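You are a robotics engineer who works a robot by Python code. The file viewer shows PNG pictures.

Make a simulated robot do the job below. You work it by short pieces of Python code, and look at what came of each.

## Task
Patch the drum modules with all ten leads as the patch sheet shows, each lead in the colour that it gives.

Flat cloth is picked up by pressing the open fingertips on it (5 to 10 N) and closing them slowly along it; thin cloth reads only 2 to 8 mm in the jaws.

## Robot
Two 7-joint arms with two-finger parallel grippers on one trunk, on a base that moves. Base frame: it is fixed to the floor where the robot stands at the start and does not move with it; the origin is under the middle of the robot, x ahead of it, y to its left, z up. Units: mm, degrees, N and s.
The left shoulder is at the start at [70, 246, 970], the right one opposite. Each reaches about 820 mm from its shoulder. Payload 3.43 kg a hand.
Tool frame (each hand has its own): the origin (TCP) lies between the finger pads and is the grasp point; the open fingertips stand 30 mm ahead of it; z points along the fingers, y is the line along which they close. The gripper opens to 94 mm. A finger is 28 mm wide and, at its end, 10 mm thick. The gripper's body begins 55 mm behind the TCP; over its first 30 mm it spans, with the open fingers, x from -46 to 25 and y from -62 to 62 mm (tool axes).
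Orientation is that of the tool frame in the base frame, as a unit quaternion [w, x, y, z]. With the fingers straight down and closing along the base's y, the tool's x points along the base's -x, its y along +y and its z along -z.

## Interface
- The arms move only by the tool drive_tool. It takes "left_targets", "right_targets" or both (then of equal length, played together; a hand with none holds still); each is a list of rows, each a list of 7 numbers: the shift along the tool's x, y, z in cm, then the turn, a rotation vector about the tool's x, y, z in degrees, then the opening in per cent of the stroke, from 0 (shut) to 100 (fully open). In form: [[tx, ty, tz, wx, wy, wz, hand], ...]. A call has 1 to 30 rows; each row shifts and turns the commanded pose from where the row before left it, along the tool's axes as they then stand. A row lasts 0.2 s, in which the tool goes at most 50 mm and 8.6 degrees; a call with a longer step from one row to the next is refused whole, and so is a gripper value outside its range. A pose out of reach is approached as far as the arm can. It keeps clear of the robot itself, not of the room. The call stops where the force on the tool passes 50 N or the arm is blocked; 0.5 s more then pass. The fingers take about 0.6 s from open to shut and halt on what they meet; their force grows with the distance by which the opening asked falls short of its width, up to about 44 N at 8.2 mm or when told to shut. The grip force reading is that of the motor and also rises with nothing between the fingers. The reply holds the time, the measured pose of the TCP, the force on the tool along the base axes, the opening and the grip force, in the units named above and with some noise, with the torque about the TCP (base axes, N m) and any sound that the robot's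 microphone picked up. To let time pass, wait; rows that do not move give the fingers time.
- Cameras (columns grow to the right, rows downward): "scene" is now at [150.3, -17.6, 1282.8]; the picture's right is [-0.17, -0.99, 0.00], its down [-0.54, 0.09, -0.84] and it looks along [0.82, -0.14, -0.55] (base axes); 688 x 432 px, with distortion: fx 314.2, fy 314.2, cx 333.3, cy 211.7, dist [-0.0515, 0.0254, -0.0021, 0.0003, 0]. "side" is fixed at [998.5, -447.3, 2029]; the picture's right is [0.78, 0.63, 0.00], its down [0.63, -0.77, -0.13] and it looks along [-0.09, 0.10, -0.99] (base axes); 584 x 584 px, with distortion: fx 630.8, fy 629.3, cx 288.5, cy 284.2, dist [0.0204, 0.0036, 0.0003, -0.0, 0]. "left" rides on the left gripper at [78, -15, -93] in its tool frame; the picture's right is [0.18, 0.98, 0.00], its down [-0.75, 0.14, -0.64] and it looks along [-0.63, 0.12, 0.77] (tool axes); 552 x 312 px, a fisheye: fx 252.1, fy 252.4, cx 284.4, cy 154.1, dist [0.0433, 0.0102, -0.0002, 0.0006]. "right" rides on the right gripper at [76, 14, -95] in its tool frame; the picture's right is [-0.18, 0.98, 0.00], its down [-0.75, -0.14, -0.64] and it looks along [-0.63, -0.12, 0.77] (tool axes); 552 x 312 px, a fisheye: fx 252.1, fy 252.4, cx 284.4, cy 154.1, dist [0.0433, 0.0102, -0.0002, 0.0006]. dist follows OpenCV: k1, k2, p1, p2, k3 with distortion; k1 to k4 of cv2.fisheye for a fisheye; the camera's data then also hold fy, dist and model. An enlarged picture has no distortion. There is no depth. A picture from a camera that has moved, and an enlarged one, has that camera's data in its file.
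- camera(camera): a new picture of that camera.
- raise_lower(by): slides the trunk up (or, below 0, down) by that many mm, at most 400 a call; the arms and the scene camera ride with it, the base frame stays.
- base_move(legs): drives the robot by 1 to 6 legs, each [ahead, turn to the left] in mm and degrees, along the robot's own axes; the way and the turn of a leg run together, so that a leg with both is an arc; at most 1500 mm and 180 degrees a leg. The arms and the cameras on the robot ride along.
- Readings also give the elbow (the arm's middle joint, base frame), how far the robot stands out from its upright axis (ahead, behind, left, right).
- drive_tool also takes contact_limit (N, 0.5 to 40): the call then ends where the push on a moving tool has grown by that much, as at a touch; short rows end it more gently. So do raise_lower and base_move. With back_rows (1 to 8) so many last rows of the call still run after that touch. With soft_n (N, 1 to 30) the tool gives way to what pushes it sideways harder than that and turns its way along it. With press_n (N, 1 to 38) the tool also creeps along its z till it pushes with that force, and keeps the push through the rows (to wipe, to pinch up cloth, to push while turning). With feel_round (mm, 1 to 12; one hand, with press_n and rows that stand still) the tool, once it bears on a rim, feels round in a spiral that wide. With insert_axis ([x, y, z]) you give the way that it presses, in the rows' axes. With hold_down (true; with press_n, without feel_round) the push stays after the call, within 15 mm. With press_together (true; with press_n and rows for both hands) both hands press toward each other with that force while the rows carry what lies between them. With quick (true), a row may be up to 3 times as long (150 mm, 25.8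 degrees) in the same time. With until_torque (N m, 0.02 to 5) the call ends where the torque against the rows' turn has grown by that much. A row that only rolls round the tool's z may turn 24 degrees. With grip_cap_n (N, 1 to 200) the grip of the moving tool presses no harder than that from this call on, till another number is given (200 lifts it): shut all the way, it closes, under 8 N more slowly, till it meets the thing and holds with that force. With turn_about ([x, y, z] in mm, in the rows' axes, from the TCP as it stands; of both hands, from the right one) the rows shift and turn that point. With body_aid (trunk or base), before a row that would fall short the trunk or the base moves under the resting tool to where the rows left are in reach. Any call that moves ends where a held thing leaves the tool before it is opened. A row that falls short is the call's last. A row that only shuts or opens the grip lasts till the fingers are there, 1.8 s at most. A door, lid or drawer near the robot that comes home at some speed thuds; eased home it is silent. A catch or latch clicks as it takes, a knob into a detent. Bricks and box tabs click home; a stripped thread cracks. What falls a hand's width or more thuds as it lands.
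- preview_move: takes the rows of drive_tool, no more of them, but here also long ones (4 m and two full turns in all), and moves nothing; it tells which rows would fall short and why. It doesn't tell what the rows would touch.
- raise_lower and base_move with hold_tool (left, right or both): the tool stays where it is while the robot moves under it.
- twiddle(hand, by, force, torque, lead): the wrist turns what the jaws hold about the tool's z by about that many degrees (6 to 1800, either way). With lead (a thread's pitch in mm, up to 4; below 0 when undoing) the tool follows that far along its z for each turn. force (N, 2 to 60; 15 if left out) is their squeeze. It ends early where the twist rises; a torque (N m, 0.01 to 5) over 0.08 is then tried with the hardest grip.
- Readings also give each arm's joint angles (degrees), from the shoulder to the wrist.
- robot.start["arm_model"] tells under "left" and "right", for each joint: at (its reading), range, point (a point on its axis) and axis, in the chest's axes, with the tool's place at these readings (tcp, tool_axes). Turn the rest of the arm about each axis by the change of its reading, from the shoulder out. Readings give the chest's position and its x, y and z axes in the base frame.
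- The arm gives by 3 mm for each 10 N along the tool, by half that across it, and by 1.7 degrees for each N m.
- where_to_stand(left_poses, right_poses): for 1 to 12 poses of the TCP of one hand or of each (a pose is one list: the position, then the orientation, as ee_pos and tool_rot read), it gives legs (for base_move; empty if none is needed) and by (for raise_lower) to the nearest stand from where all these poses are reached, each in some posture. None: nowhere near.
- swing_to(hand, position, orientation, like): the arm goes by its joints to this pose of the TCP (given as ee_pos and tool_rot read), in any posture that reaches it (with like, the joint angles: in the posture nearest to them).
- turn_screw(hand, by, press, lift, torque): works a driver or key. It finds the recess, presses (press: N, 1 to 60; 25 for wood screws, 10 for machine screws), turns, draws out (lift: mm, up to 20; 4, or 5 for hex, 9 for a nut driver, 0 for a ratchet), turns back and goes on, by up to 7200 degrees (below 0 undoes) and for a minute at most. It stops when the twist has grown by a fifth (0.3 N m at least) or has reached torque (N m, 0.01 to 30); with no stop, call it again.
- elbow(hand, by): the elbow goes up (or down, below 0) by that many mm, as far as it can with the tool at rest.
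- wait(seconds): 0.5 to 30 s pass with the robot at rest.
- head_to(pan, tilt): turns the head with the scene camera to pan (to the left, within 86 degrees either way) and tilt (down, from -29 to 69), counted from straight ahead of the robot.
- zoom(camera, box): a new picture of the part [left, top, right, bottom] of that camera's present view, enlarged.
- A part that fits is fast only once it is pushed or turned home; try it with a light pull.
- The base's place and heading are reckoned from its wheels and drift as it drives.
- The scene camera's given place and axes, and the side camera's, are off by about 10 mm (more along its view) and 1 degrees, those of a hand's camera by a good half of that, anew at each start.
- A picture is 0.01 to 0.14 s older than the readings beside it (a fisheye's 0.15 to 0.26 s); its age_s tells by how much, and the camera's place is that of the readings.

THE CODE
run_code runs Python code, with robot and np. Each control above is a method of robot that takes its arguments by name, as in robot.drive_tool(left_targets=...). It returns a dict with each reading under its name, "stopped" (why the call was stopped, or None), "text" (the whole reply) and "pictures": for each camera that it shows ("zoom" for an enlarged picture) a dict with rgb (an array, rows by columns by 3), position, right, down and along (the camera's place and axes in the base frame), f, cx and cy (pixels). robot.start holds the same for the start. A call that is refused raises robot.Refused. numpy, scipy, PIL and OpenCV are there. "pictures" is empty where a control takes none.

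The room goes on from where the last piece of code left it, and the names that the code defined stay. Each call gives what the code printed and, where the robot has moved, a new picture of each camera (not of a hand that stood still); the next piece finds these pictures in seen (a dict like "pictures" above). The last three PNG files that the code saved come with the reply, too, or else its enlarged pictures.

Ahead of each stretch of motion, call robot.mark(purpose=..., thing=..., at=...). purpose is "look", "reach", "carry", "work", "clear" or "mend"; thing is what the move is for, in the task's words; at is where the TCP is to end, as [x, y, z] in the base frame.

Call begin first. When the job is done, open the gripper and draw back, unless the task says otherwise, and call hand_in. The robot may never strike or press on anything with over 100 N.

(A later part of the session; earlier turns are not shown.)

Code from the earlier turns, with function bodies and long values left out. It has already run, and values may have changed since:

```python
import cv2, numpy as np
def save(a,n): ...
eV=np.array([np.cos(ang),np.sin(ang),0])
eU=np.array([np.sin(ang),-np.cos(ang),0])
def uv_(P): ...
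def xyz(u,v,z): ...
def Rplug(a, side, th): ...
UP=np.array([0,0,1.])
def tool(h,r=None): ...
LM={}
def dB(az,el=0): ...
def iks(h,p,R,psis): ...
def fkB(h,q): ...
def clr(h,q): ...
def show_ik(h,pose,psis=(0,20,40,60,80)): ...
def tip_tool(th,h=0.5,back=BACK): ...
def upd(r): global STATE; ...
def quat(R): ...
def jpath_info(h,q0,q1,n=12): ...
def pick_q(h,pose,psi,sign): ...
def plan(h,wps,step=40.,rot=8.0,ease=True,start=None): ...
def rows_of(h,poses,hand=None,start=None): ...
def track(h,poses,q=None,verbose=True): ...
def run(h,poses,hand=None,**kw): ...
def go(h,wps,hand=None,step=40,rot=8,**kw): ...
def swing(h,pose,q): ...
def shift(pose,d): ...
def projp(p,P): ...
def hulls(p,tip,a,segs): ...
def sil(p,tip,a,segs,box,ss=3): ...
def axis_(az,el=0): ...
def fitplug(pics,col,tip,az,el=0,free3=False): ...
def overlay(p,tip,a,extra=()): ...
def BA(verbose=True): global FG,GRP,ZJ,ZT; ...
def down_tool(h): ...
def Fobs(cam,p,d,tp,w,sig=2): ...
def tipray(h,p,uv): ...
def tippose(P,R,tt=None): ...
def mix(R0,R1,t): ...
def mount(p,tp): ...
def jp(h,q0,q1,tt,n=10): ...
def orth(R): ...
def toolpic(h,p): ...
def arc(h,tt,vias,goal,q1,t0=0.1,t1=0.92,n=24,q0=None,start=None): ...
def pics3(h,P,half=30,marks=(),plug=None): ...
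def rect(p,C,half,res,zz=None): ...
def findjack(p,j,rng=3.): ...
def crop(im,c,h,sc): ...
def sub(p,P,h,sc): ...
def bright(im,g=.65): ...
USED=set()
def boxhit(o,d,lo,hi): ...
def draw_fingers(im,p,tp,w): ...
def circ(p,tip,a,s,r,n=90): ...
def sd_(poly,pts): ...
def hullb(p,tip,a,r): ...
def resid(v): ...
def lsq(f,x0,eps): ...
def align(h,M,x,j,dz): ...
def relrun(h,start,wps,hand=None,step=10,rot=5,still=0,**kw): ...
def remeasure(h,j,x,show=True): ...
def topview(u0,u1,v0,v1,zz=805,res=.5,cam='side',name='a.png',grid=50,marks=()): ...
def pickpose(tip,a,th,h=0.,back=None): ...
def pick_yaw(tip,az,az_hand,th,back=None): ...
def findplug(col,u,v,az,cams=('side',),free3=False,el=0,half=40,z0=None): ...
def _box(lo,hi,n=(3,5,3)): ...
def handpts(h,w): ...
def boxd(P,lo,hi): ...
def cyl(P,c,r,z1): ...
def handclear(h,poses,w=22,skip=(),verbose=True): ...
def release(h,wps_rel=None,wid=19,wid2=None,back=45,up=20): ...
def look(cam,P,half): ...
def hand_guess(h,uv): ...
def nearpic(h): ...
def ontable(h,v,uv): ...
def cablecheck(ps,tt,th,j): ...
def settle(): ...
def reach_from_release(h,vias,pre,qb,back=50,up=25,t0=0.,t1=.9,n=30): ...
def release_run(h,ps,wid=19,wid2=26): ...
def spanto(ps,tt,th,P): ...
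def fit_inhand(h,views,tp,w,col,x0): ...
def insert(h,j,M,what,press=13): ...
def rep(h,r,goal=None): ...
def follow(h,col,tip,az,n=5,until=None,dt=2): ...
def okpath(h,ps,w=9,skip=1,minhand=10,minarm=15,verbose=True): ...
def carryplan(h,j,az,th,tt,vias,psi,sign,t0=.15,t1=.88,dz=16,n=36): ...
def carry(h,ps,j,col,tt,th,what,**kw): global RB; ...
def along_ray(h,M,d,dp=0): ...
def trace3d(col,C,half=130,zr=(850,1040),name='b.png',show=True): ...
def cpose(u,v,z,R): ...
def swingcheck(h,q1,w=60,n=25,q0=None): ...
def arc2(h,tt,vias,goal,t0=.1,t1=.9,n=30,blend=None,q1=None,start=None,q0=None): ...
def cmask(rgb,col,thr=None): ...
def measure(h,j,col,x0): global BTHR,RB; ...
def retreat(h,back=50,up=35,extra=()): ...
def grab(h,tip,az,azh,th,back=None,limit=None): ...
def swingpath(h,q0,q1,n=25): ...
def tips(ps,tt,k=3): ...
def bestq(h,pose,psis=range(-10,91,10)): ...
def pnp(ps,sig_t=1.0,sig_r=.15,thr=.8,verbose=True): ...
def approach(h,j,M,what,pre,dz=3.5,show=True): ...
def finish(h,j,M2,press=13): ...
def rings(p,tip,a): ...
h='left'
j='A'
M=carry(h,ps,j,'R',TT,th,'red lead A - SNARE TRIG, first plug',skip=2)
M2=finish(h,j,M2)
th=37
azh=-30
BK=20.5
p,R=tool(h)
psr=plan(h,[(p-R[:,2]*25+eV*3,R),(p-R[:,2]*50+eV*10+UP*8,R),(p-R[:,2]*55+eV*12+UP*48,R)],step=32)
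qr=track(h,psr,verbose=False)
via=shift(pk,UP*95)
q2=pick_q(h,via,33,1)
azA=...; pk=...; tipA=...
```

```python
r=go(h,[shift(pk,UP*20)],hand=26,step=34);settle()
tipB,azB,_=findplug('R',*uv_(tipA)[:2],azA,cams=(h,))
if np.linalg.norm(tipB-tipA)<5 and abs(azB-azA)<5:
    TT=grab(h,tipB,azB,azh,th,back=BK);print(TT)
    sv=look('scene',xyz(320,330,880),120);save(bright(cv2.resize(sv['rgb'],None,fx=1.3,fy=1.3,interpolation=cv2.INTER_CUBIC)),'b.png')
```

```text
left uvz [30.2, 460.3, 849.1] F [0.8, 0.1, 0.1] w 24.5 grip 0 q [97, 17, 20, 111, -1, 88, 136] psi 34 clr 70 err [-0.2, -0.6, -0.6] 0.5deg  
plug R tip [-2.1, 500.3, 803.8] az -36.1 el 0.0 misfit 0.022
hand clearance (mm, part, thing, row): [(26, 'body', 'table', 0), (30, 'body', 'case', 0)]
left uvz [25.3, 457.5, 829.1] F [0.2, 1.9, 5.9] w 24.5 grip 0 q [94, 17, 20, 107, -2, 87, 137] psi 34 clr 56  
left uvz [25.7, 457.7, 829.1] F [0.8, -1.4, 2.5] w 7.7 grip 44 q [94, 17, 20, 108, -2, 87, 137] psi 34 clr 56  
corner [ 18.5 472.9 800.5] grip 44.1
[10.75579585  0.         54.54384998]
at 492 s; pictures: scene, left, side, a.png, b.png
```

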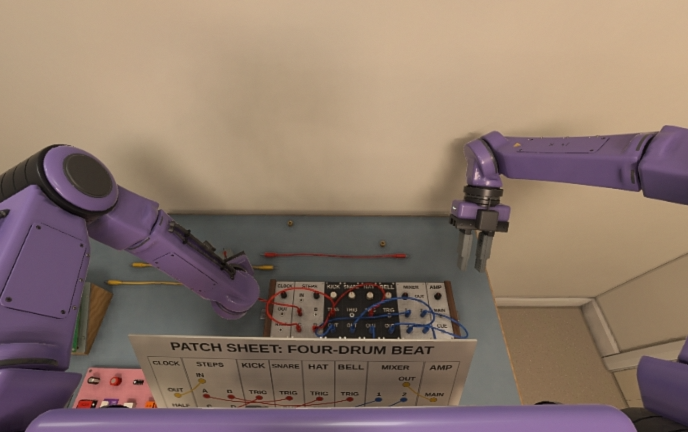

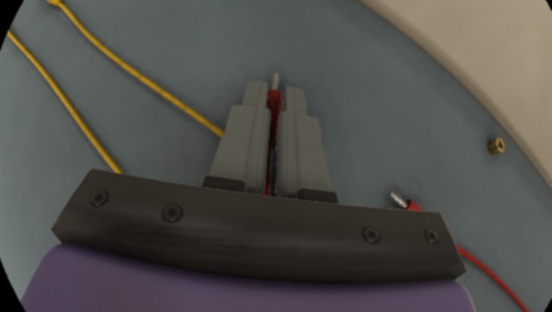

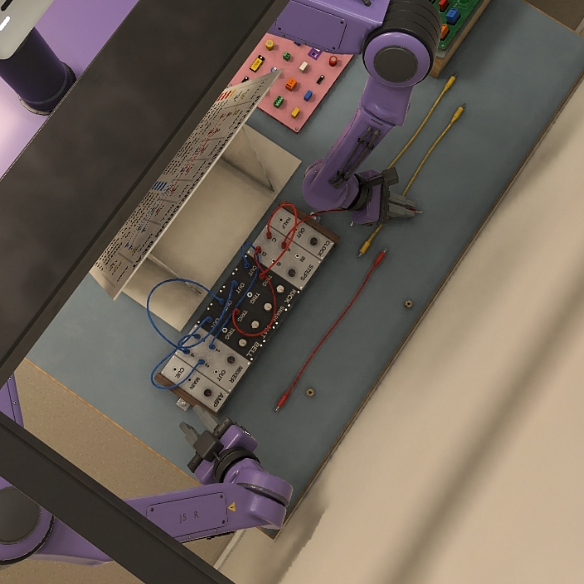

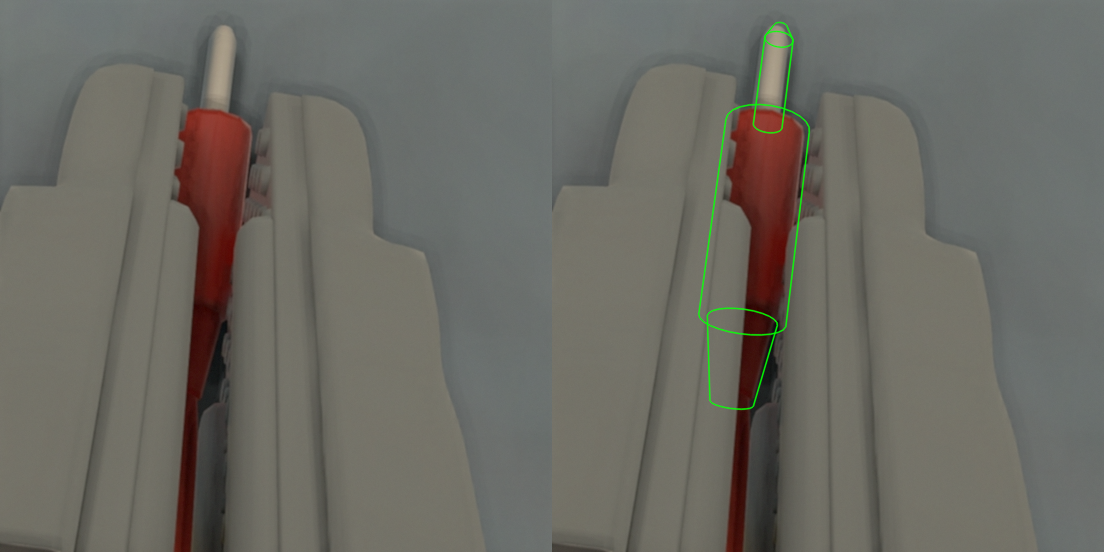

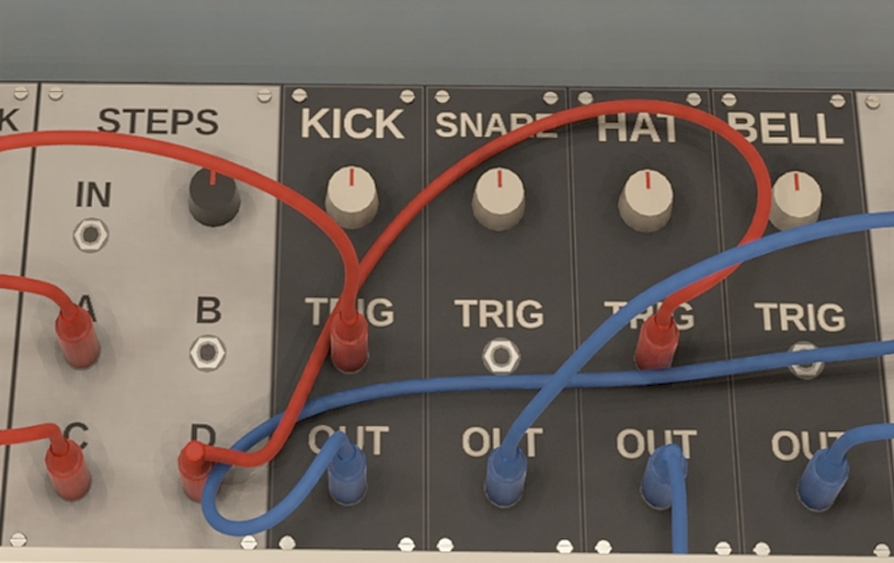

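```python
j='ST';az=-3
Ri=Rplug(-UP,dB(az),th);hov=tippose(LM[j]+eV*6+UP*13,Ri,TT);qb=pick_q(h,hov,45,1)
vias=[xyz(14,492,855),xyz(105,440,935),xyz(230,410,950),xyz(318,388,915),xyz(335,350,880)]
fin=[tippose(LM[j]+UP*3,Ri,TT),tippose(LM[j]-UP*14,Ri,TT)]
for bl,t0,t1 in((None,.05,.75),(.4,.05,.8),(None,.05,.6)):
    ps=plan(h,arc2(h,TT,vias,hov,t0=t0,t1=t1,n=48,blend=bl,q1=qb),step=34,rot=8);okpath(h,ps,skip=2);spanto(ps,TT,th,LM['A']+UP*35);track(h,ps+fin)
handclear(h,fin,9)
```

```text
OK rows 18 arm clr 39 limit margin 16 (joint,row) (4, 4) step 14 end q [87, 2, 59, 77, 107, 87, 35] psi 67 hand [(17, 'fing', 'knob', 15), (24, 'fing', 'HT', 15), (24, 'fing', 'KT', 15), (28, 'fing', 'case', 15)]
cable span [246, 230, 214, 196, 179, 166, 156, 148, 142, 139, 138, 141, 142, 144, 143, 132, 121, 117, 117]
   ([28, 456, 845], 34, [97, 17, 20, 111, -1, 88, 137], 3, 69)
   ([62, 438, 932], 43, [117, 28, 26, 127, 25, 71, 117], 12, 78)
   ([119, 419, 986], 52, [123, 33, 39, 124, 64, 68, 83], 12, 110)
   ([187, 419, 1003], 57, [114, 27, 51, 107, 92, 77, 53], 9, 100)
   ([269, 420, 995], 61, [101, 12, 59, 82, 105, 94, 30], 9, 69)
   ([331, 387, 941], 66, [90, 2, 60, 71, 107, 95, 28], 5, 46)
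   ([335, 345, 899], 67, [86, 2, 58, 77, 107, 85, 35], 2, 37)
   ([335, 345, 882], 67, [84, 1, 57, 75, 107, 84, 35], 2, 32)
rows 20 worst clearance 32 max joint step 14
OK rows 18 arm clr 31 limit margin 19 (joint,row) (4, 4) step 12 end q [84, 4, 63, 77, 100, 90, 36] psi 73 hand [(17, 'fing', 'knob', 15), (24, 'fing', 'HT', 15), (24, 'fing', 'KT', 15), (28, 'fing', 'case', 15)]
cable span [246, 229, 212, 192, 173, 157, 146, 138, 134, 133, 135, 139, 142, 144, 143, 132, 121, 117, 117]
   ([28, 456, 845], 34, [97, 17, 20, 111, -1, 88, 137], 4, 69)
   ([69, 437, 929], 43, [113, 21, 29, 124, 26, 83, 116], 11, 82)
   ([134, 417, 982], 52, [117, 23, 45, 120, 58, 85, 86], 10, 102)
   ([201, 417, 1001], 57, [111, 18, 54, 104, 82, 89, 60], 8, 95)
   ([270, 417, 997], 63, [101, 11, 61, 84, 97, 97, 37], 7, 74)
   ([331, 387, 941], 70, [87, 3, 64, 71, 102, 97, 29], 4, 40)
   ([335, 345, 899], 73, [83, 4, 63, 77, 100, 89, 36], 2, 29)
   ([335, 345, 882], 73, [81, 3, 62, 75, 100, 88, 35], 2, 24)
rows 20 worst clearance 24 max joint step 12
OK rows 19 arm clr 38 limit margin 19 (joint,row) (4, 4) step 15 end q [88, 2, 58, 77, 109, 86, 34] psi 66 hand [(17, 'fing', 'knob', 16), (20, 'wrist', 'wall', 10), (24, 'cam', 'wall', 10), (24, 'fing', 'HT', 16), (24, 'fing', 'KT', 16)]
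cable span [245, 230, 218, 204, 192, 182, 175, 169, 163, 158, 153, 150, 148, 146, 145, 143, 133, 121, 117, 117]
   ([28, 456, 846], 34, [97, 17, 20, 111, -1, 88, 137], 4, 69)
   ([54, 444, 928], 43, [118, 30, 26, 125, 30, 66, 113], 13, 88)
   ([97, 431, 980], 52, [123, 36, 37, 120, 71, 66, 72], 14, 110)
   ([147, 433, 998], 57, [113, 31, 49, 103, 95, 81, 40], 10, 100)
   ([230, 434, 1000], 57, [102, 14, 54, 78, 109, 101, 16], 9, 38)
   ([318, 411, 963], 61, [94, 1, 58, 69, 110, 98, 23], 4, 56)
   ([335, 351, 909], 66, [88, 2, 58, 77, 109, 86, 34], 2, 41)
   ([335, 345, 882], 66, [85, 0, 56, 75, 109, 84, 34], 2, 34)
rows 21 worst clearance 34 max joint step 15
hand clearance (mm, part, thing, row): [(1, 'fing', 'case', 1), (7, 'fing', 'knob', 1), (18, 'fing', 'KT', 1), (20, 'fing', 'HT', 1), (24, 'fing', 'SO', 1)]
at 492 s; pictures: none, as the robot has not moved
```

```python
ps=plan(h,arc2(h,TT,vias,hov,t0=.05,t1=.72,n=48),step=32,rot=7.5)
M=carry(h,ps,j,'R',TT,th,'red lead A - SNARE TRIG, second plug',skip=2)
```

```text
OK rows 19 arm clr 39 limit margin 16 (joint,row) (4, 4) step 13 end q [87, 2, 59, 77, 107, 87, 35] psi 67 hand [(17, 'fing', 'knob', 16), (24, 'fing', 'HT', 16), (24, 'fing', 'KT', 16), (28, 'fing', 'case', 16)]
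left uvz [334.0, 350.9, 906.7] F [0.1, 0.6, -0.9] w 7.8 grip 44 q [89, 1, 56, 77, 111, 85, 34] psi 64 clr 43 err [-0.5, 0.3, -2.1] 0.2deg  
pnp ['ST', 'B', 'ST', 'BT'] [0.54, -0.82, -3.09, -0.07, 0.03, -0.04] rms 0.5
pnp ['IN', 'B', 'ST'] [0.27, -0.19, 0.02, -0.0, -0.0, -0.0] rms 0.27
in hand: tip [10.3, 0.2, 55.8] pitch 37.5 yaw 0.5 score 45.9 free 4.2
tip minus jack (u,v,z) [-0.24, 6.3, 10.78] lean u,v deg [0.6, 0.4] | tool by jacks minus reading [-0.1, 1.3, 0.6]
at 498 s; pictures: scene, left, side, a.png
```

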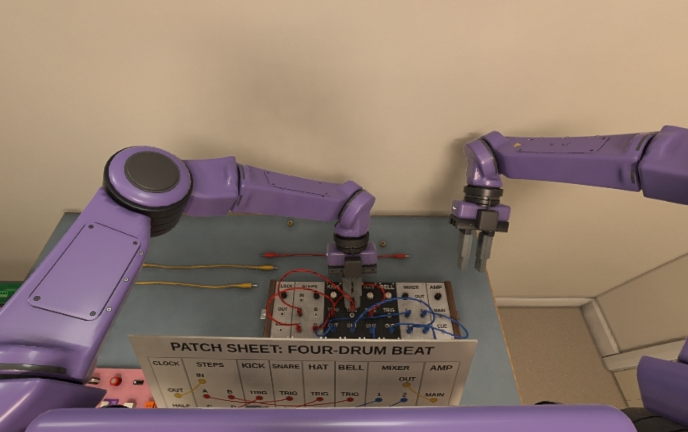

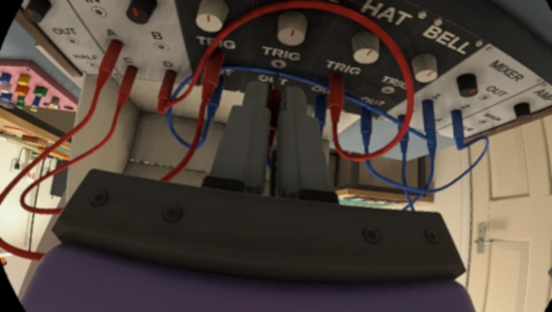

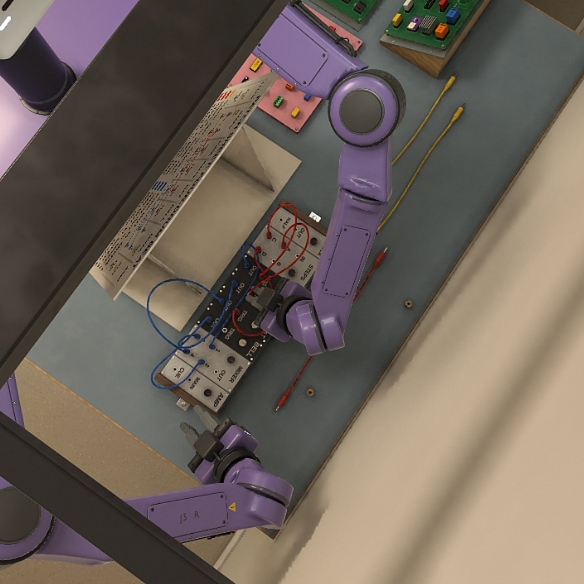

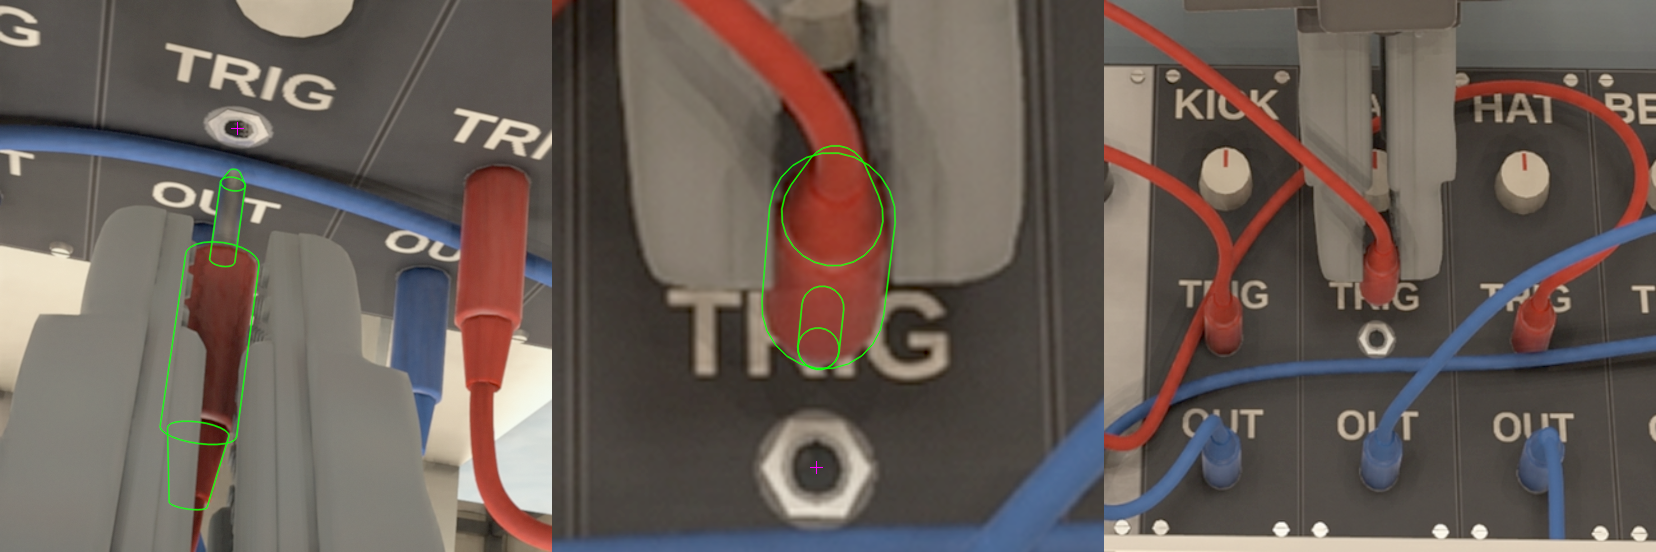

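```python
M2=approach(h,j,M,'red plug into SNARE TRIG',[],show=False)
M2=finish(h,j,M2);print(USED)
Qr=trace3d('R',xyz(250,340,930),half=110,zr=(850,1030),name='b.png')
```

```text
left uvz [334.6, 345.9, 899.2] F [0.5, -0.2, -0.1] w 7.8 grip 44 q [89, 0, 54, 76, 113, 84, 34] psi 62 clr 42  
tip minus jack [0.02, 1.28, 3.52] lean [0.0, -0.1] | by jacks minus reading [0.0, 1.7, 0.6]
left uvz [334.0, 342.9, 896.2] F [0.3, -0.2, 0.1] w 7.8 grip 44 q [88, 0, 54, 76, 113, 84, 34] psi 62 clr 41  
left uvz [334.5, 345.3, 880.9] F [-0.4, 0.1, 0.2] w 7.9 grip 44 q [85, -2, 54, 71, 113, 86, 30] psi 63 clr 33 ['the left tool went since the first touch: [1.1, -0.2, -6.9]', 'heard: snap', 'stopped in row 3 (left hand): it sank and bears again, or is held from two sides; the commanded pose is now th'] STOPPED
504.4
tip minus jack [0.34, -1.06, -14.54] lean [0.0, -2.3] | by jacks minus reading [0.6, 1.9, -0.2]
{'A', 'M3', 'M4', 'SO', 'KO', 'D', 'BO', 'M1', 'HO', 'C', 'ST', 'M2', 'HT', 'KT'}
at 504 s; pictures: scene, left, side, b.png, a.png
```

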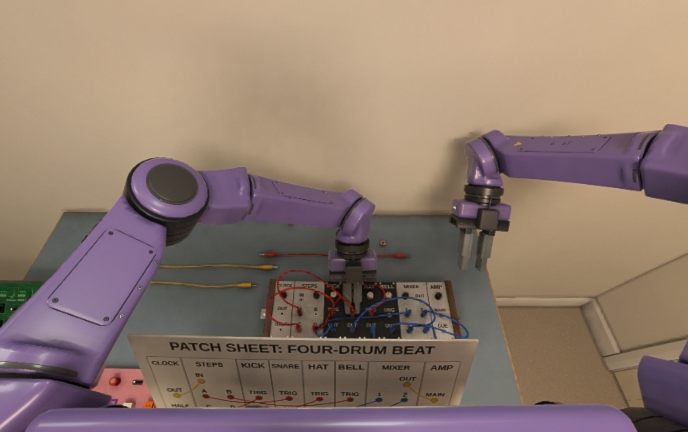

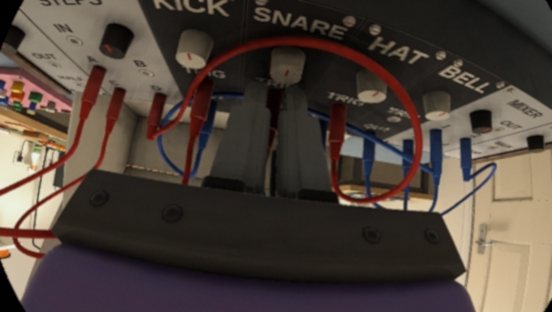

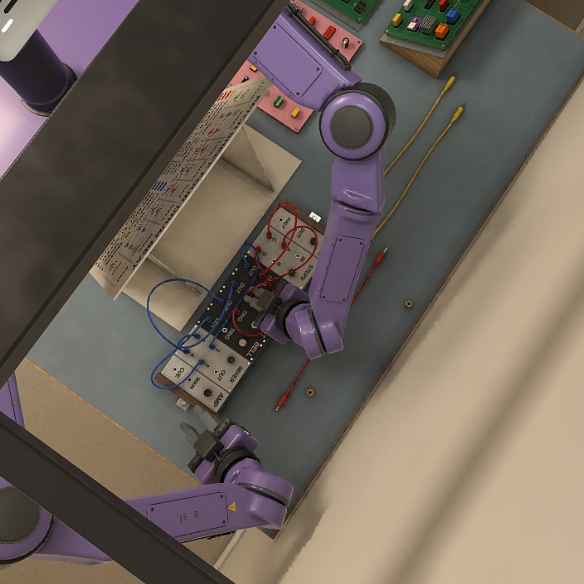

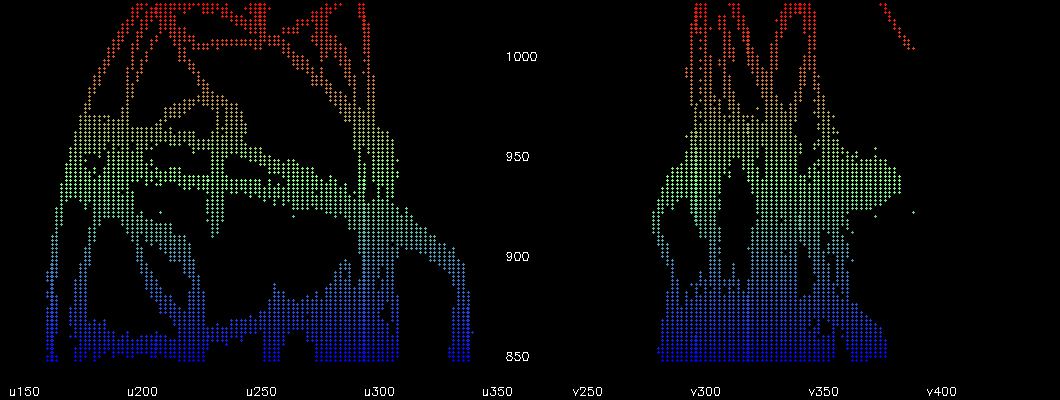

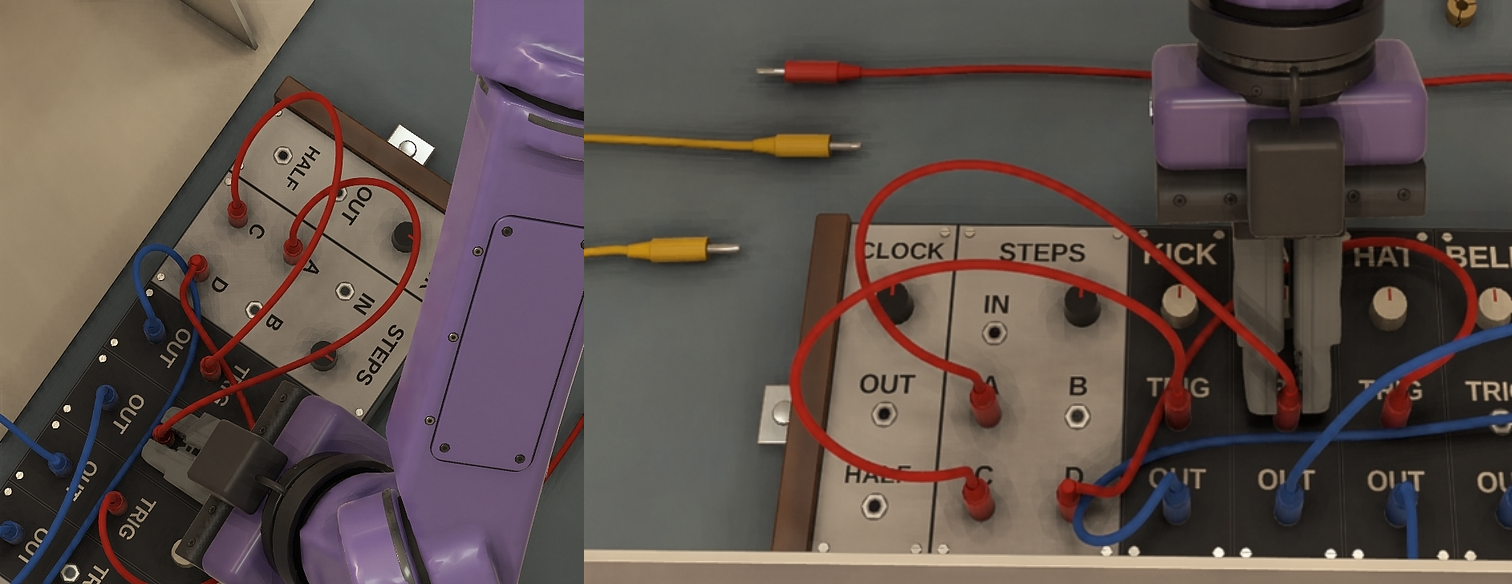

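```python
tipA,azA,_=findplug('R',99,486,-90,cams=('scene',))
for azh,th_ in((-90,40),(-80,38),(-72,38),(-72,40)):
    pk=pick_yaw(tipA,azA,azh,th_,20);print(azh,th_,handclear(h,[pk],24,verbose=False))
    for ps_,q in iks(h,*pk,[20,30,40,50]):
        if q[0]>0 and q[5]>0: print('      ',ps_,q.round().astype(int).tolist(),round(clr(h,q)))
p,R=tool(h)
psr=plan(h,[(p-R[:,2]*25+UP*5,R),(p-R[:,2]*50+UP*22,R),(p-R[:,2]*58+UP*55,R)],step=32);qr=track(h,psr,verbose=False);handclear(h,psr,18,skip=('ST',));print(qr.round())
```

```text
plug R tip [98.8, 485.0, 803.8] az -90.1 el 0.0 misfit 0.018
-90 40 [(23, 'body', 'case', 0)]
       20 [87, -21, 16, 58, 88, 91, 130] 38
       30 [85, -16, 24, 58, 76, 97, 129] 33
       40 [83, -11, 32, 58, 65, 103, 128] 27
       50 [80, -7, 40, 58, 53, 109, 125] 19
-80 38 [(11, 'body', 'case', 0), (27, 'body', 'table', 0)]
       20 [89, -22, 16, 65, 81, 87, 133] 43
       30 [87, -16, 24, 65, 70, 94, 131] 38
       40 [84, -11, 31, 65, 58, 100, 129] 31
       50 [81, -6, 39, 65, 46, 107, 125] 22
-72 38 [(3, 'body', 'case', 0), (26, 'wrist', 'case', 0), (27, 'body', 'table', 0)]
       20 [92, -21, 17, 72, 76, 83, 136] 49
       30 [89, -16, 24, 72, 64, 90, 134] 43
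       40 [86, -10, 31, 72, 53, 97, 131] 36
       50 [83, -5, 38, 72, 42, 105, 126] 27
-72 40 [(4, 'body', 'case', 0)]
       20 [93, -20, 17, 74, 77, 81, 137] 52
       30 [91, -14, 24, 74, 66, 88, 135] 46
       40 [88, -9, 31, 74, 54, 95, 131] 38
       50 [84, -4, 39, 74, 43, 102, 127] 29
rows 5 worst clearance 35 max joint step 3
hand clearance (mm, part, thing, row): [(7, 'fing', 'knob', 0), (12, 'fing', 'case', 0), (17, 'fing', 'KT', 0), (18, 'fing', 'HT', 0)]
[ 97.   0.  57.  73. 114.  98.  26.]
at 504 s; pictures: a.png
```

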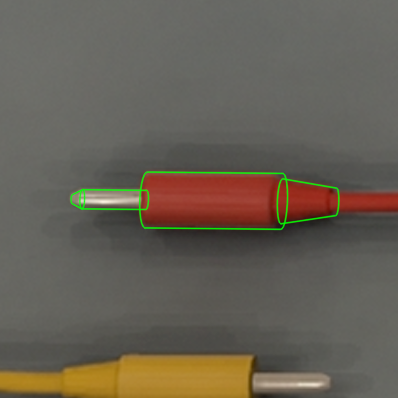

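```python
th=39;azh=-85;BK=21
pk=pick_yaw(tipA,azA,azh,th,BK);handclear(h,[pk],24)
LOOPS=np.array([[193,350,935],[205,378,938],[225,383,938],[260,368,932],[300,342,920],[221,337,958],[180,310,950],[260,335,945],[430,322,982],[400,316,970],[470,315,960],[402,350,890]],float)
def loopclear(h,ps,w=20,pts=None):
    pts=LOOPS if pts is None else pts;H=np.vstack(list(handpts(h,w).values()));d=[np.linalg.norm(uv_(p+H@R.T)[:,None]-pts[None],axis=2).min(0) for p,R in ps];d=np.array(d);print('loop gaps',d.min(0).round().astype(int).tolist())
for d,psi in((UP*70,33),(UP*90+eV*15,33),(UP*100+eV*15+eU*30,33)):
    via=shift(pk,d);q2=pick_q(h,via,psi,1);print(q2.round());swingcheck(h,q2,24,q0=qr);loopclear(h,swingpath(h,qr,q2));track(h,plan(h,[shift(pk,UP*22),pk],start=via),q=q2,verbose=False)
loopclear(h,[pk])
```

```text
hand clearance (mm, part, thing, row): [(17, 'body', 'case', 0), (29, 'body', 'table', 0)]
[ 98. -11.  31.  75.  70. 101. 129.]
swing: arm clr 61 hand [(26, 'fing', 'case', 12)] tcp [[333, 383, 981], [302, 391, 950], [269, 403, 926], [236, 419, 910], [204, 438, 900], [174, 460, 897], [148, 484, 900]]
loop gaps [55, 25, 14, 6, 25, 52, 94, 33, 83, 59, 122, 80]
rows 3 worst clearance 33 max joint step 7
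[100. -10.  32.  74.  69. 103. 126.]
swing: arm clr 61 hand [] tcp [[333, 383, 981], [302, 393, 953], [269, 408, 933], [236, 427, 919], [204, 449, 913], [174, 473, 913], [148, 499, 920]]
loop gaps [60, 34, 18, 8, 29, 61, 101, 35, 83, 59, 122, 80]
rows 4 worst clearance 32 max joint step 6
[100. -14.  33.  70.  71. 106. 123.]
swing: arm clr 61 hand [] tcp [[333, 383, 981], [306, 393, 955], [277, 407, 936], [249, 426, 925], [222, 448, 920], [198, 472, 922], [178, 499, 930]]
loop gaps [65, 42, 24, 9, 29, 64, 105, 36, 83, 59, 122, 80]
rows 4 worst clearance 32 max joint step 6
loop gaps [73, 48, 48, 56, 78, 95, 118, 86, 147, 133, 178, 120]
at 504 s; pictures: none, as the robot has not moved
```

```python
psr=plan(h,[(p-R[:,2]*25+UP*5,R),(p-R[:,2]*50+UP*22,R),(p-R[:,2]*62+UP*72+eV*16,R)],step=34);qr=track(h,psr,verbose=False)
via=shift(pk,UP*95+eV*15);q2=pick_q(h,via,33,1);swingcheck(h,q2,24,q0=qr);loopclear(h,swingpath(h,qr,q2))
if okpath(h,psr,20,skip=1,minhand=12):
    robot.mark(purpose='clear',thing='red plug in SNARE TRIG',at=psr[-1][0].round().tolist())
    r=release_run(h,psr,wid=18,wid2=26)
    if not r['stopped']:
        robot.mark(purpose='reach',thing='red lead B - BELL TRIG, first plug',at=pk[0].round().tolist())
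        r=swing(h,via,q2)
        r=go(h,[shift(pk,UP*22)],hand=25,step=34);settle()
        tipB,azB,_=findplug('R',*uv_(tipA)[:2],azA,cams=(h,))
```

```text
rows 5 worst clearance 36 max joint step 4
swing: arm clr 61 hand [] tcp [[333, 401, 1001], [302, 409, 971], [269, 421, 949], [236, 437, 933], [204, 456, 925], [174, 476, 922], [148, 499, 925]]
loop gaps [63, 36, 21, 20, 51, 64, 106, 48, 91, 74, 132, 102]
OK rows 5 arm clr 36 limit margin 21 (joint,row) (2, 0) step 4 end q [98, -1, 57, 69, 114, 103, 22] psi 58 hand [(29, 'fing', 'knob', 0)]
left uvz [332.3, 400.7, 1002.4] F [0.1, -0.3, 0.0] w 24.1 grip 0 q [98, 0, 58, 70, 114, 103, 22] psi 59 clr 62 err [-0.9, -0.2, 1.9] 0.3deg  
left uvz [148.3, 498.8, 924.7] F [-1.0, 0.3, 1.5] w 24.1 grip 0 q [101, -10, 32, 75, 70, 102, 126] psi 32 clr 72 err [0.0, -0.0, -0.6] 0.2deg  
left uvz [147.6, 483.3, 853.3] F [-0.1, 0.0, -0.2] w 24.1 grip 0 q [89, -12, 29, 66, 67, 99, 129] psi 35 clr 44 err [-0.6, -0.5, 1.0] 0.2deg  
plug R tip [98.4, 484.8, 803.8] az -90.3 el 0.0 misfit 0.020
at 511 s; pictures: scene, left, side, a.png
```

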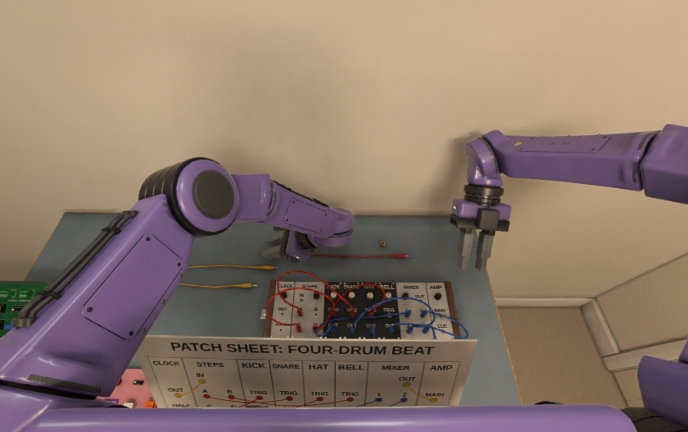

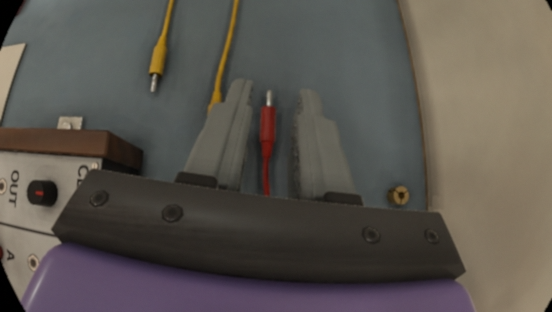

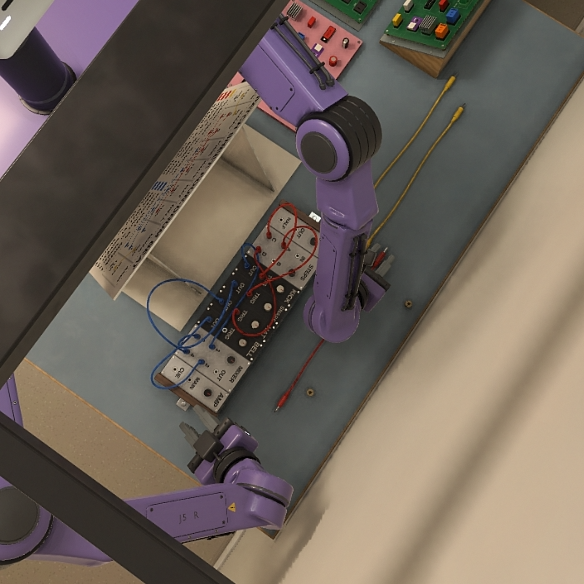

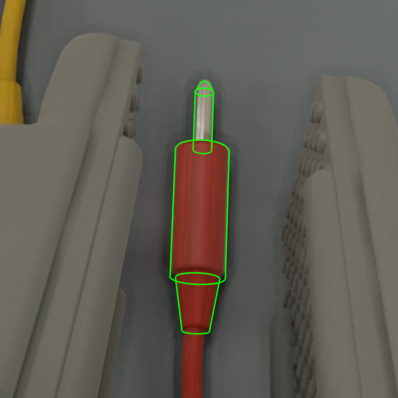

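```python
TT=grab(h,tipB,azB,azh,th,back=BK);print(TT)
j='B';az=-8
Ri=Rplug(-UP,dB(az),th);hov=tippose(LM[j]+eV*8-eU*2+UP*11,Ri,TT);qb=pick_q(h,hov,45,1)
vias=[xyz(112,484,840),xyz(175,455,875),xyz(232,405,872),xyz(244,362,864)]
fin=[tippose(LM[j]+UP*3,Ri,TT),tippose(LM[j]-UP*14,Ri,TT)]
for bl,t0,t1 in((None,.08,.75),(.5,.08,.75),(1,.08,.7)):
    ps=plan(h,arc2(h,TT,vias,hov,t0=t0,t1=t1,n=48,blend=bl,q1=qb),step=34,rot=8);okpath(h,ps,skip=2);spanto(ps,TT,th,xyz(442,487,804));track(h,ps+fin);loopclear(h,ps[:len(ps)*2//3],9)
handclear(h,fin,9)
```

```text
hand clearance (mm, part, thing, row): [(17, 'body', 'case', 0), (29, 'body', 'table', 0)]
left uvz [147.9, 485.2, 829.7] F [0.8, 1.3, 9.0] w 24.1 grip 0 q [84, -14, 28, 60, 66, 99, 128] psi 35 clr 33  
left uvz [148.2, 485.6, 829.7] F [0.4, -0.5, 3.1] w 8.4 grip 44 q [84, -14, 28, 60, 66, 99, 128] psi 35 clr 33  
corner [132.5 484.7 799.7] grip 44.0
[11.91194349  0.         54.0535067 ]
OK rows 18 arm clr 40 limit margin 10 (joint,row) (2, 0) step 9 end q [84, 20, 62, 88, 99, 89, 35] psi 73 hand [(14, 'fing', 'knob', 15), (15, 'fing', 'A', 15), (23, 'fing', 'KT', 15), (26, 'fing', 'case', 15)]
cable span [291, 286, 281, 276, 271, 268, 265, 262, 260, 258, 256, 254, 252, 251, 252, 256, 262, 266, 266]
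   ([152, 484, 846], 35, [87, -13, 29, 64, 67, 100, 129], 3, 40)
   ([170, 470, 893], 44, [99, -1, 40, 83, 69, 92, 118], 5, 69)
   ([191, 458, 920], 53, [101, 9, 48, 90, 75, 87, 99], 7, 74)
   ([206, 448, 928], 61, [98, 16, 55, 88, 84, 86, 74], 9, 71)
   ([224, 435, 927], 65, [92, 17, 59, 81, 94, 89, 47], 9, 61)
   ([237, 400, 916], 70, [86, 18, 62, 78, 99, 96, 26], 3, 46)
   ([253, 345, 898], 73, [84, 20, 62, 88, 99, 87, 36], 2, 43)
   ([253, 345, 881], 73, [82, 19, 61, 86, 98, 86, 36], 2, 38)
rows 20 worst clearance 38 max joint step 9
loop gaps [54, 25, 23, 47, 82, 64, 93, 74, 143, 131, 175, 121]
OK rows 18 arm clr 40 limit margin 10 (joint,row) (2, 0) step 8 end q [88, 18, 57, 88, 105, 85, 34] psi 67 hand [(14, 'fing', 'knob', 15), (15, 'fing', 'A', 15), (23, 'fing', 'KT', 15), (26, 'fing', 'case', 15), (28, 'cam', 'wall', 9)]
cable span [291, 285, 280, 275, 269, 265, 261, 258, 256, 254, 252, 250, 249, 249, 251, 256, 262, 266, 266]
   ([152, 484, 846], 35, [87, -13, 29, 64, 67, 100, 129], 3, 40)
   ([172, 475, 891], 40, [97, -6, 37, 75, 76, 96, 110], 7, 65)
   ([195, 465, 916], 49, [99, 2, 45, 78, 81, 95, 88], 8, 69)
   ([210, 456, 925], 55, [97, 7, 51, 76, 90, 94, 65], 8, 64)
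   ([227, 440, 925], 59, [94, 11, 54, 74, 99, 95, 42], 8, 50)
   ([237, 400, 916], 64, [89, 16, 56, 78, 106, 92, 24], 4, 52)
   ([253, 345, 898], 67, [88, 17, 56, 88, 106, 83, 35], 2, 50)
   ([253, 345, 881], 67, [86, 16, 56, 86, 105, 82, 35], 2, 44)
rows 20 worst clearance 40 max joint step 8
loop gaps [64, 34, 31, 51, 82, 75, 106, 81, 143, 131, 175, 121]
NOT OK rows 19 arm clr 25 limit margin 10 (joint,row) (2, 0) step 9 end q [85, 19, 61, 88, 100, 88, 35] psi 71 hand [(8, 'wrist', 'wall', 10), (9, 'cam', 'wall', 9), (14, 'fing', 'knob', 16), (15, 'fing', 'A', 16), (23, 'fing', 'KT', 16)]
cable span [291, 286, 282, 277, 272, 267, 263, 260, 258, 256, 255, 253, 252, 251, 251, 252, 256, 262, 266, 266]
   ([152, 484, 846], 35, [87, -13, 29, 64, 67, 100, 129], 3, 40)
   ([169, 480, 883], 40, [92, -9, 36, 65, 74, 103, 103], 9, 53)
   ([190, 475, 908], 44, [94, -5, 41, 63, 82, 106, 77], 8, 55)
   ([205, 468, 921], 49, [94, -1, 46, 62, 90, 107, 55], 7, 34)
   ([219, 455, 924], 56, [91, 5, 52, 63, 96, 106, 36], 6, 25)
   ([231, 429, 922], 65, [88, 14, 59, 70, 101, 100, 21], 4, 38)
   ([251, 353, 906], 71, [85, 19, 61, 88, 100, 88, 35], 3, 47)
   ([253, 345, 881], 71, [83, 18, 60, 86, 100, 85, 35], 2, 40)
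rows 21 worst clearance 25 max joint step 9
loop gaps [71, 42, 39, 55, 82, 88, 115, 89, 143, 131, 175, 121]
hand clearance (mm, part, thing, row): [(1, 'fing', 'case', 1), (6, 'fing', 'knob', 1), (11, 'fing', 'A', 1), (19, 'fing', 'KT', 1), (23, 'fing', 'D', 1), (29, 'fing', 'C', 1)]
at 515 s; pictures: scene, left, side, a.png
```

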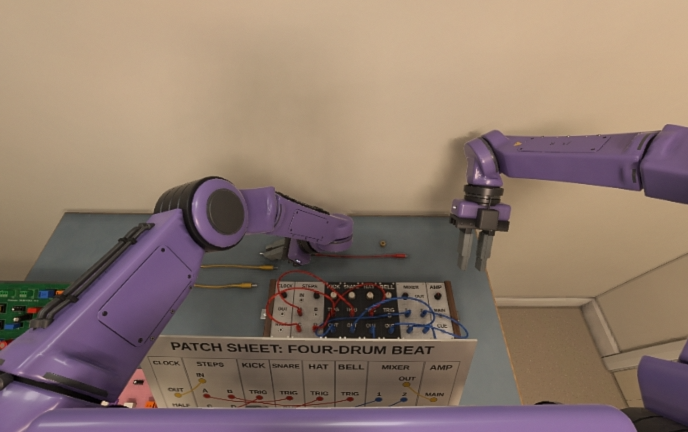

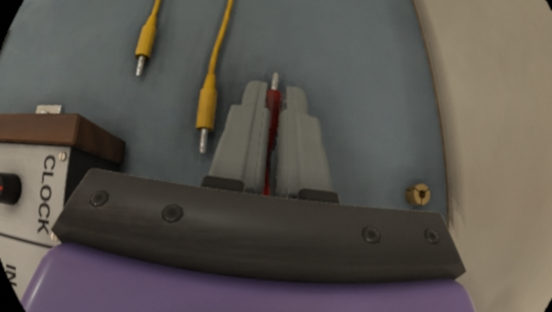

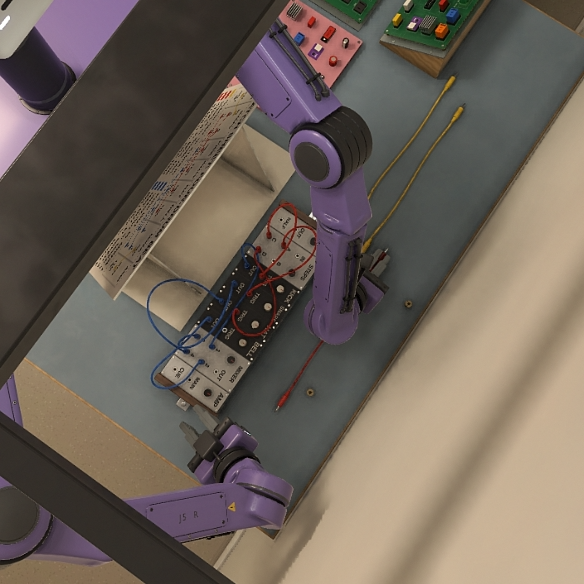

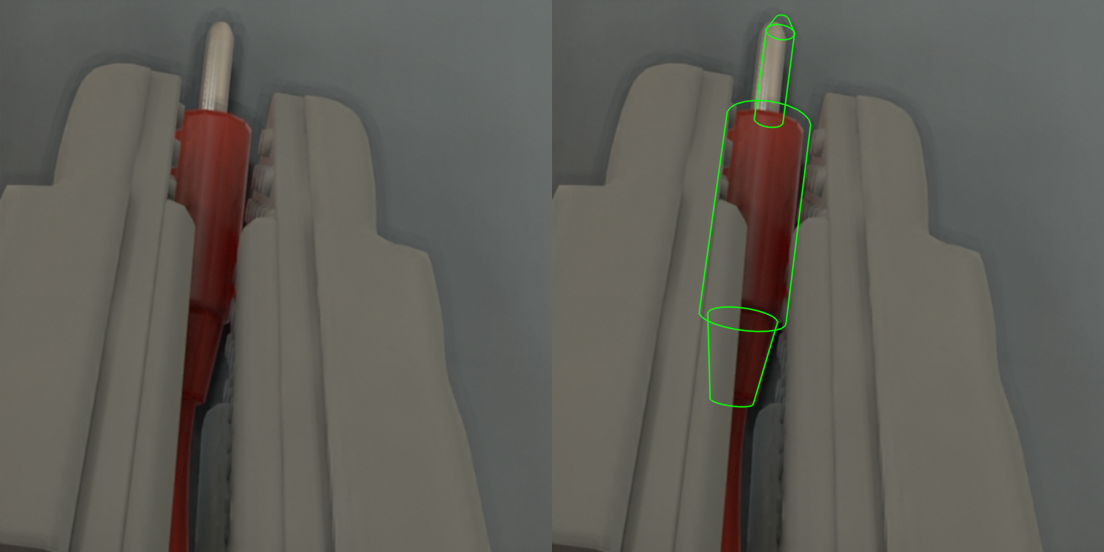

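```python
TT=tip_tool(th,0,20.3)[0];az=-4
Ri=Rplug(-UP,dB(az),th);hov=tippose(LM[j]+eV*8-eU*1+UP*11,Ri,TT);qb=pick_q(h,hov,45,1)
vias=[xyz(112,484,840),xyz(175,455,875),xyz(233,405,872),xyz(245,362,866)]
ps=plan(h,arc2(h,TT,vias,hov,t0=.08,t1=.75,n=48,blend=.45,q1=qb),step=30,rot=7.5)
M=carry(h,ps,j,'R',TT,th,'red lead B - BELL TRIG, first plug',skip=2)
```

```text
OK rows 20 arm clr 39 limit margin 10 (joint,row) (2, 0) step 7 end q [90, 14, 54, 86, 107, 86, 30] psi 64 hand [(14, 'fing', 'knob', 17), (17, 'fing', 'A', 17), (22, 'fing', 'KT', 17), (25, 'fing', 'case', 17), (27, 'cam', 'wall', 11)]
left uvz [253.7, 351.3, 904.6] F [0.4, -0.1, 0.2] w 8.4 grip 44 q [86, 17, 60, 86, 100, 89, 31] psi 70 clr 44 err [0.3, -1.7, -1.0] 0.2deg  
pnp ['B', 'CLK', 'HALF', 'IN', 'B'] [0.29, -0.65, -1.87, -0.09, -0.06, -0.12] rms 0.49
pnp ['CLK', 'HALF', 'IN', 'B'] [0.28, -0.2, 0.21, -0.0, -0.0, 0.0] rms 0.26
in hand: tip [11.0, -1.0, 54.4] pitch 40.0 yaw -1.4 score 44.5 free 2.8
tip minus jack (u,v,z) [-1.96, 7.17, 10.17] lean u,v deg [-1.4, 0.8] | tool by jacks minus reading [-0.6, 1.9, 0.6]
at 521 s; pictures: scene, left, side, a.png
```

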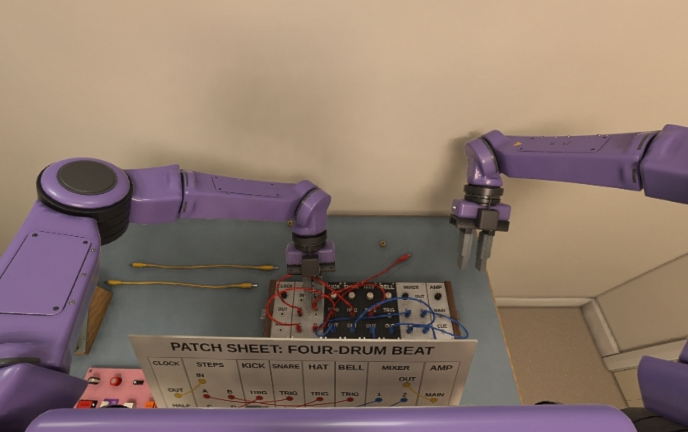

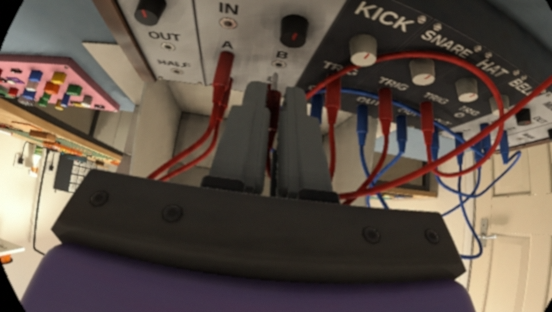

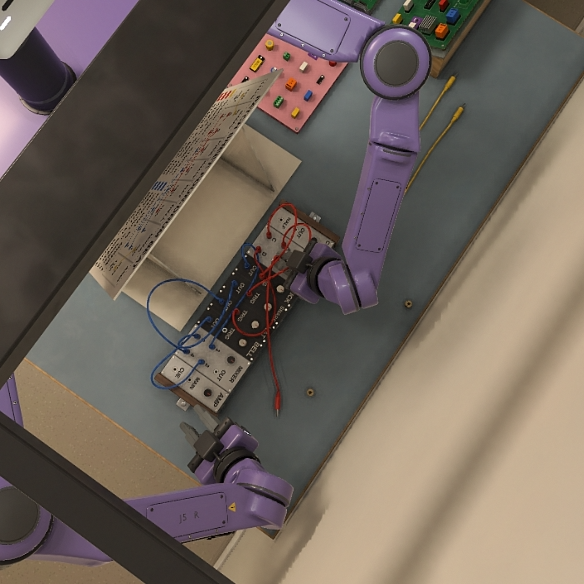

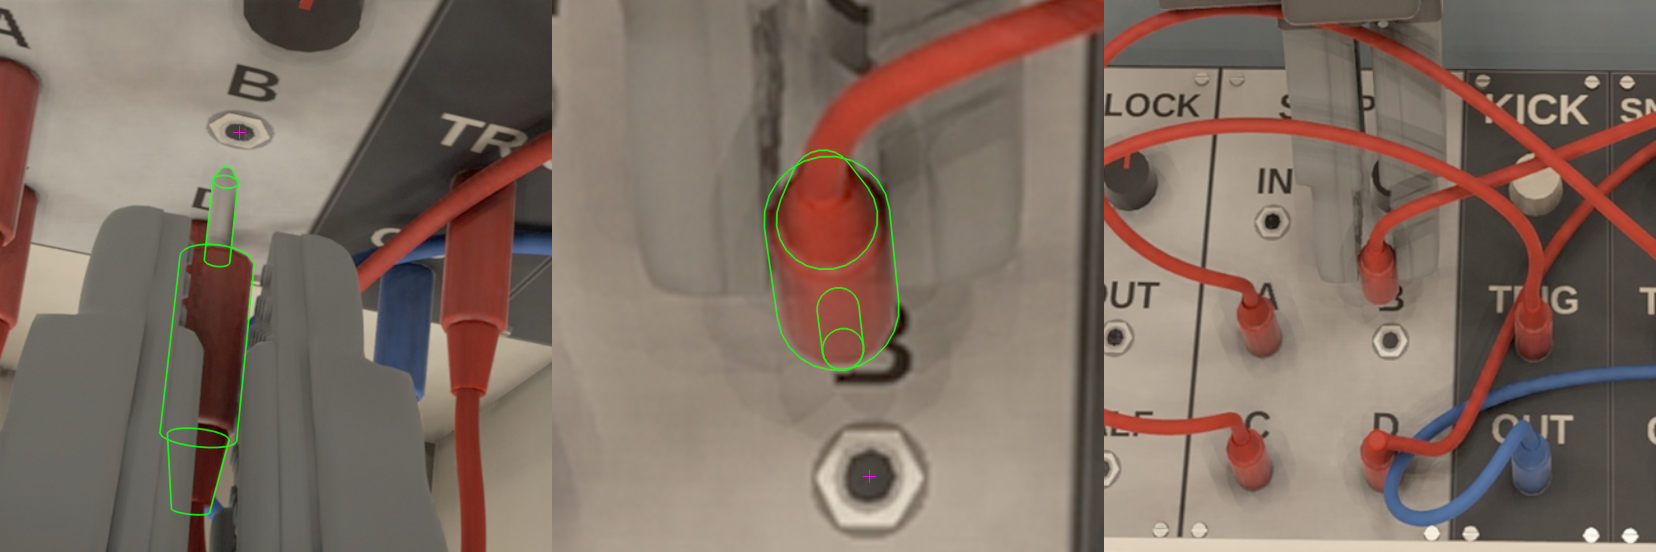

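```python
M['x'][3]=39.6
M2=approach(h,j,M,'red plug into STEPS B',[],show=False)
M2=finish(h,j,M2);print(USED)
im=topview(330,600,380,580,res=.3,cam='side',name='b.png')
```

```text
left uvz [254.0, 345.5, 896.5] F [0.5, -0.5, -0.2] w 8.4 grip 44 q [85, 18, 60, 87, 101, 88, 31] psi 71 clr 41  
tip minus jack [-0.18, 0.42, 3.0] lean [0.3, -0.1] | by jacks minus reading [-0.5, 1.4, 1.1]
left uvz [252.4, 344.3, 894.4] F [0.0, -0.1, -0.2] w 8.4 grip 44 q [84, 18, 60, 86, 101, 88, 31] psi 71 clr 41  
left uvz [253.3, 347.4, 878.9] F [-0.4, 1.1, 1.9] w 8.4 grip 44 q [82, 16, 59, 82, 101, 89, 27] psi 71 clr 33 ['the left tool went since the first touch: [1.5, 0.3, -7.0]', 'heard: snap', 'stopped in row 3 (left hand): it sank and bears again, or is held from two sides; the commanded pose is now th'] STOPPED
528.2
tip minus jack [-0.4, -0.71, -14.59] lean [0.2, -2.3] | by jacks minus reading [0.2, 0.2, 0.1]
{'A', 'M3', 'M4', 'SO', 'KO', 'D', 'BO', 'M1', 'HO', 'C', 'ST', 'B', 'M2', 'HT', 'KT'}
at 528 s; pictures: scene, left, side, a.png, b.png
```

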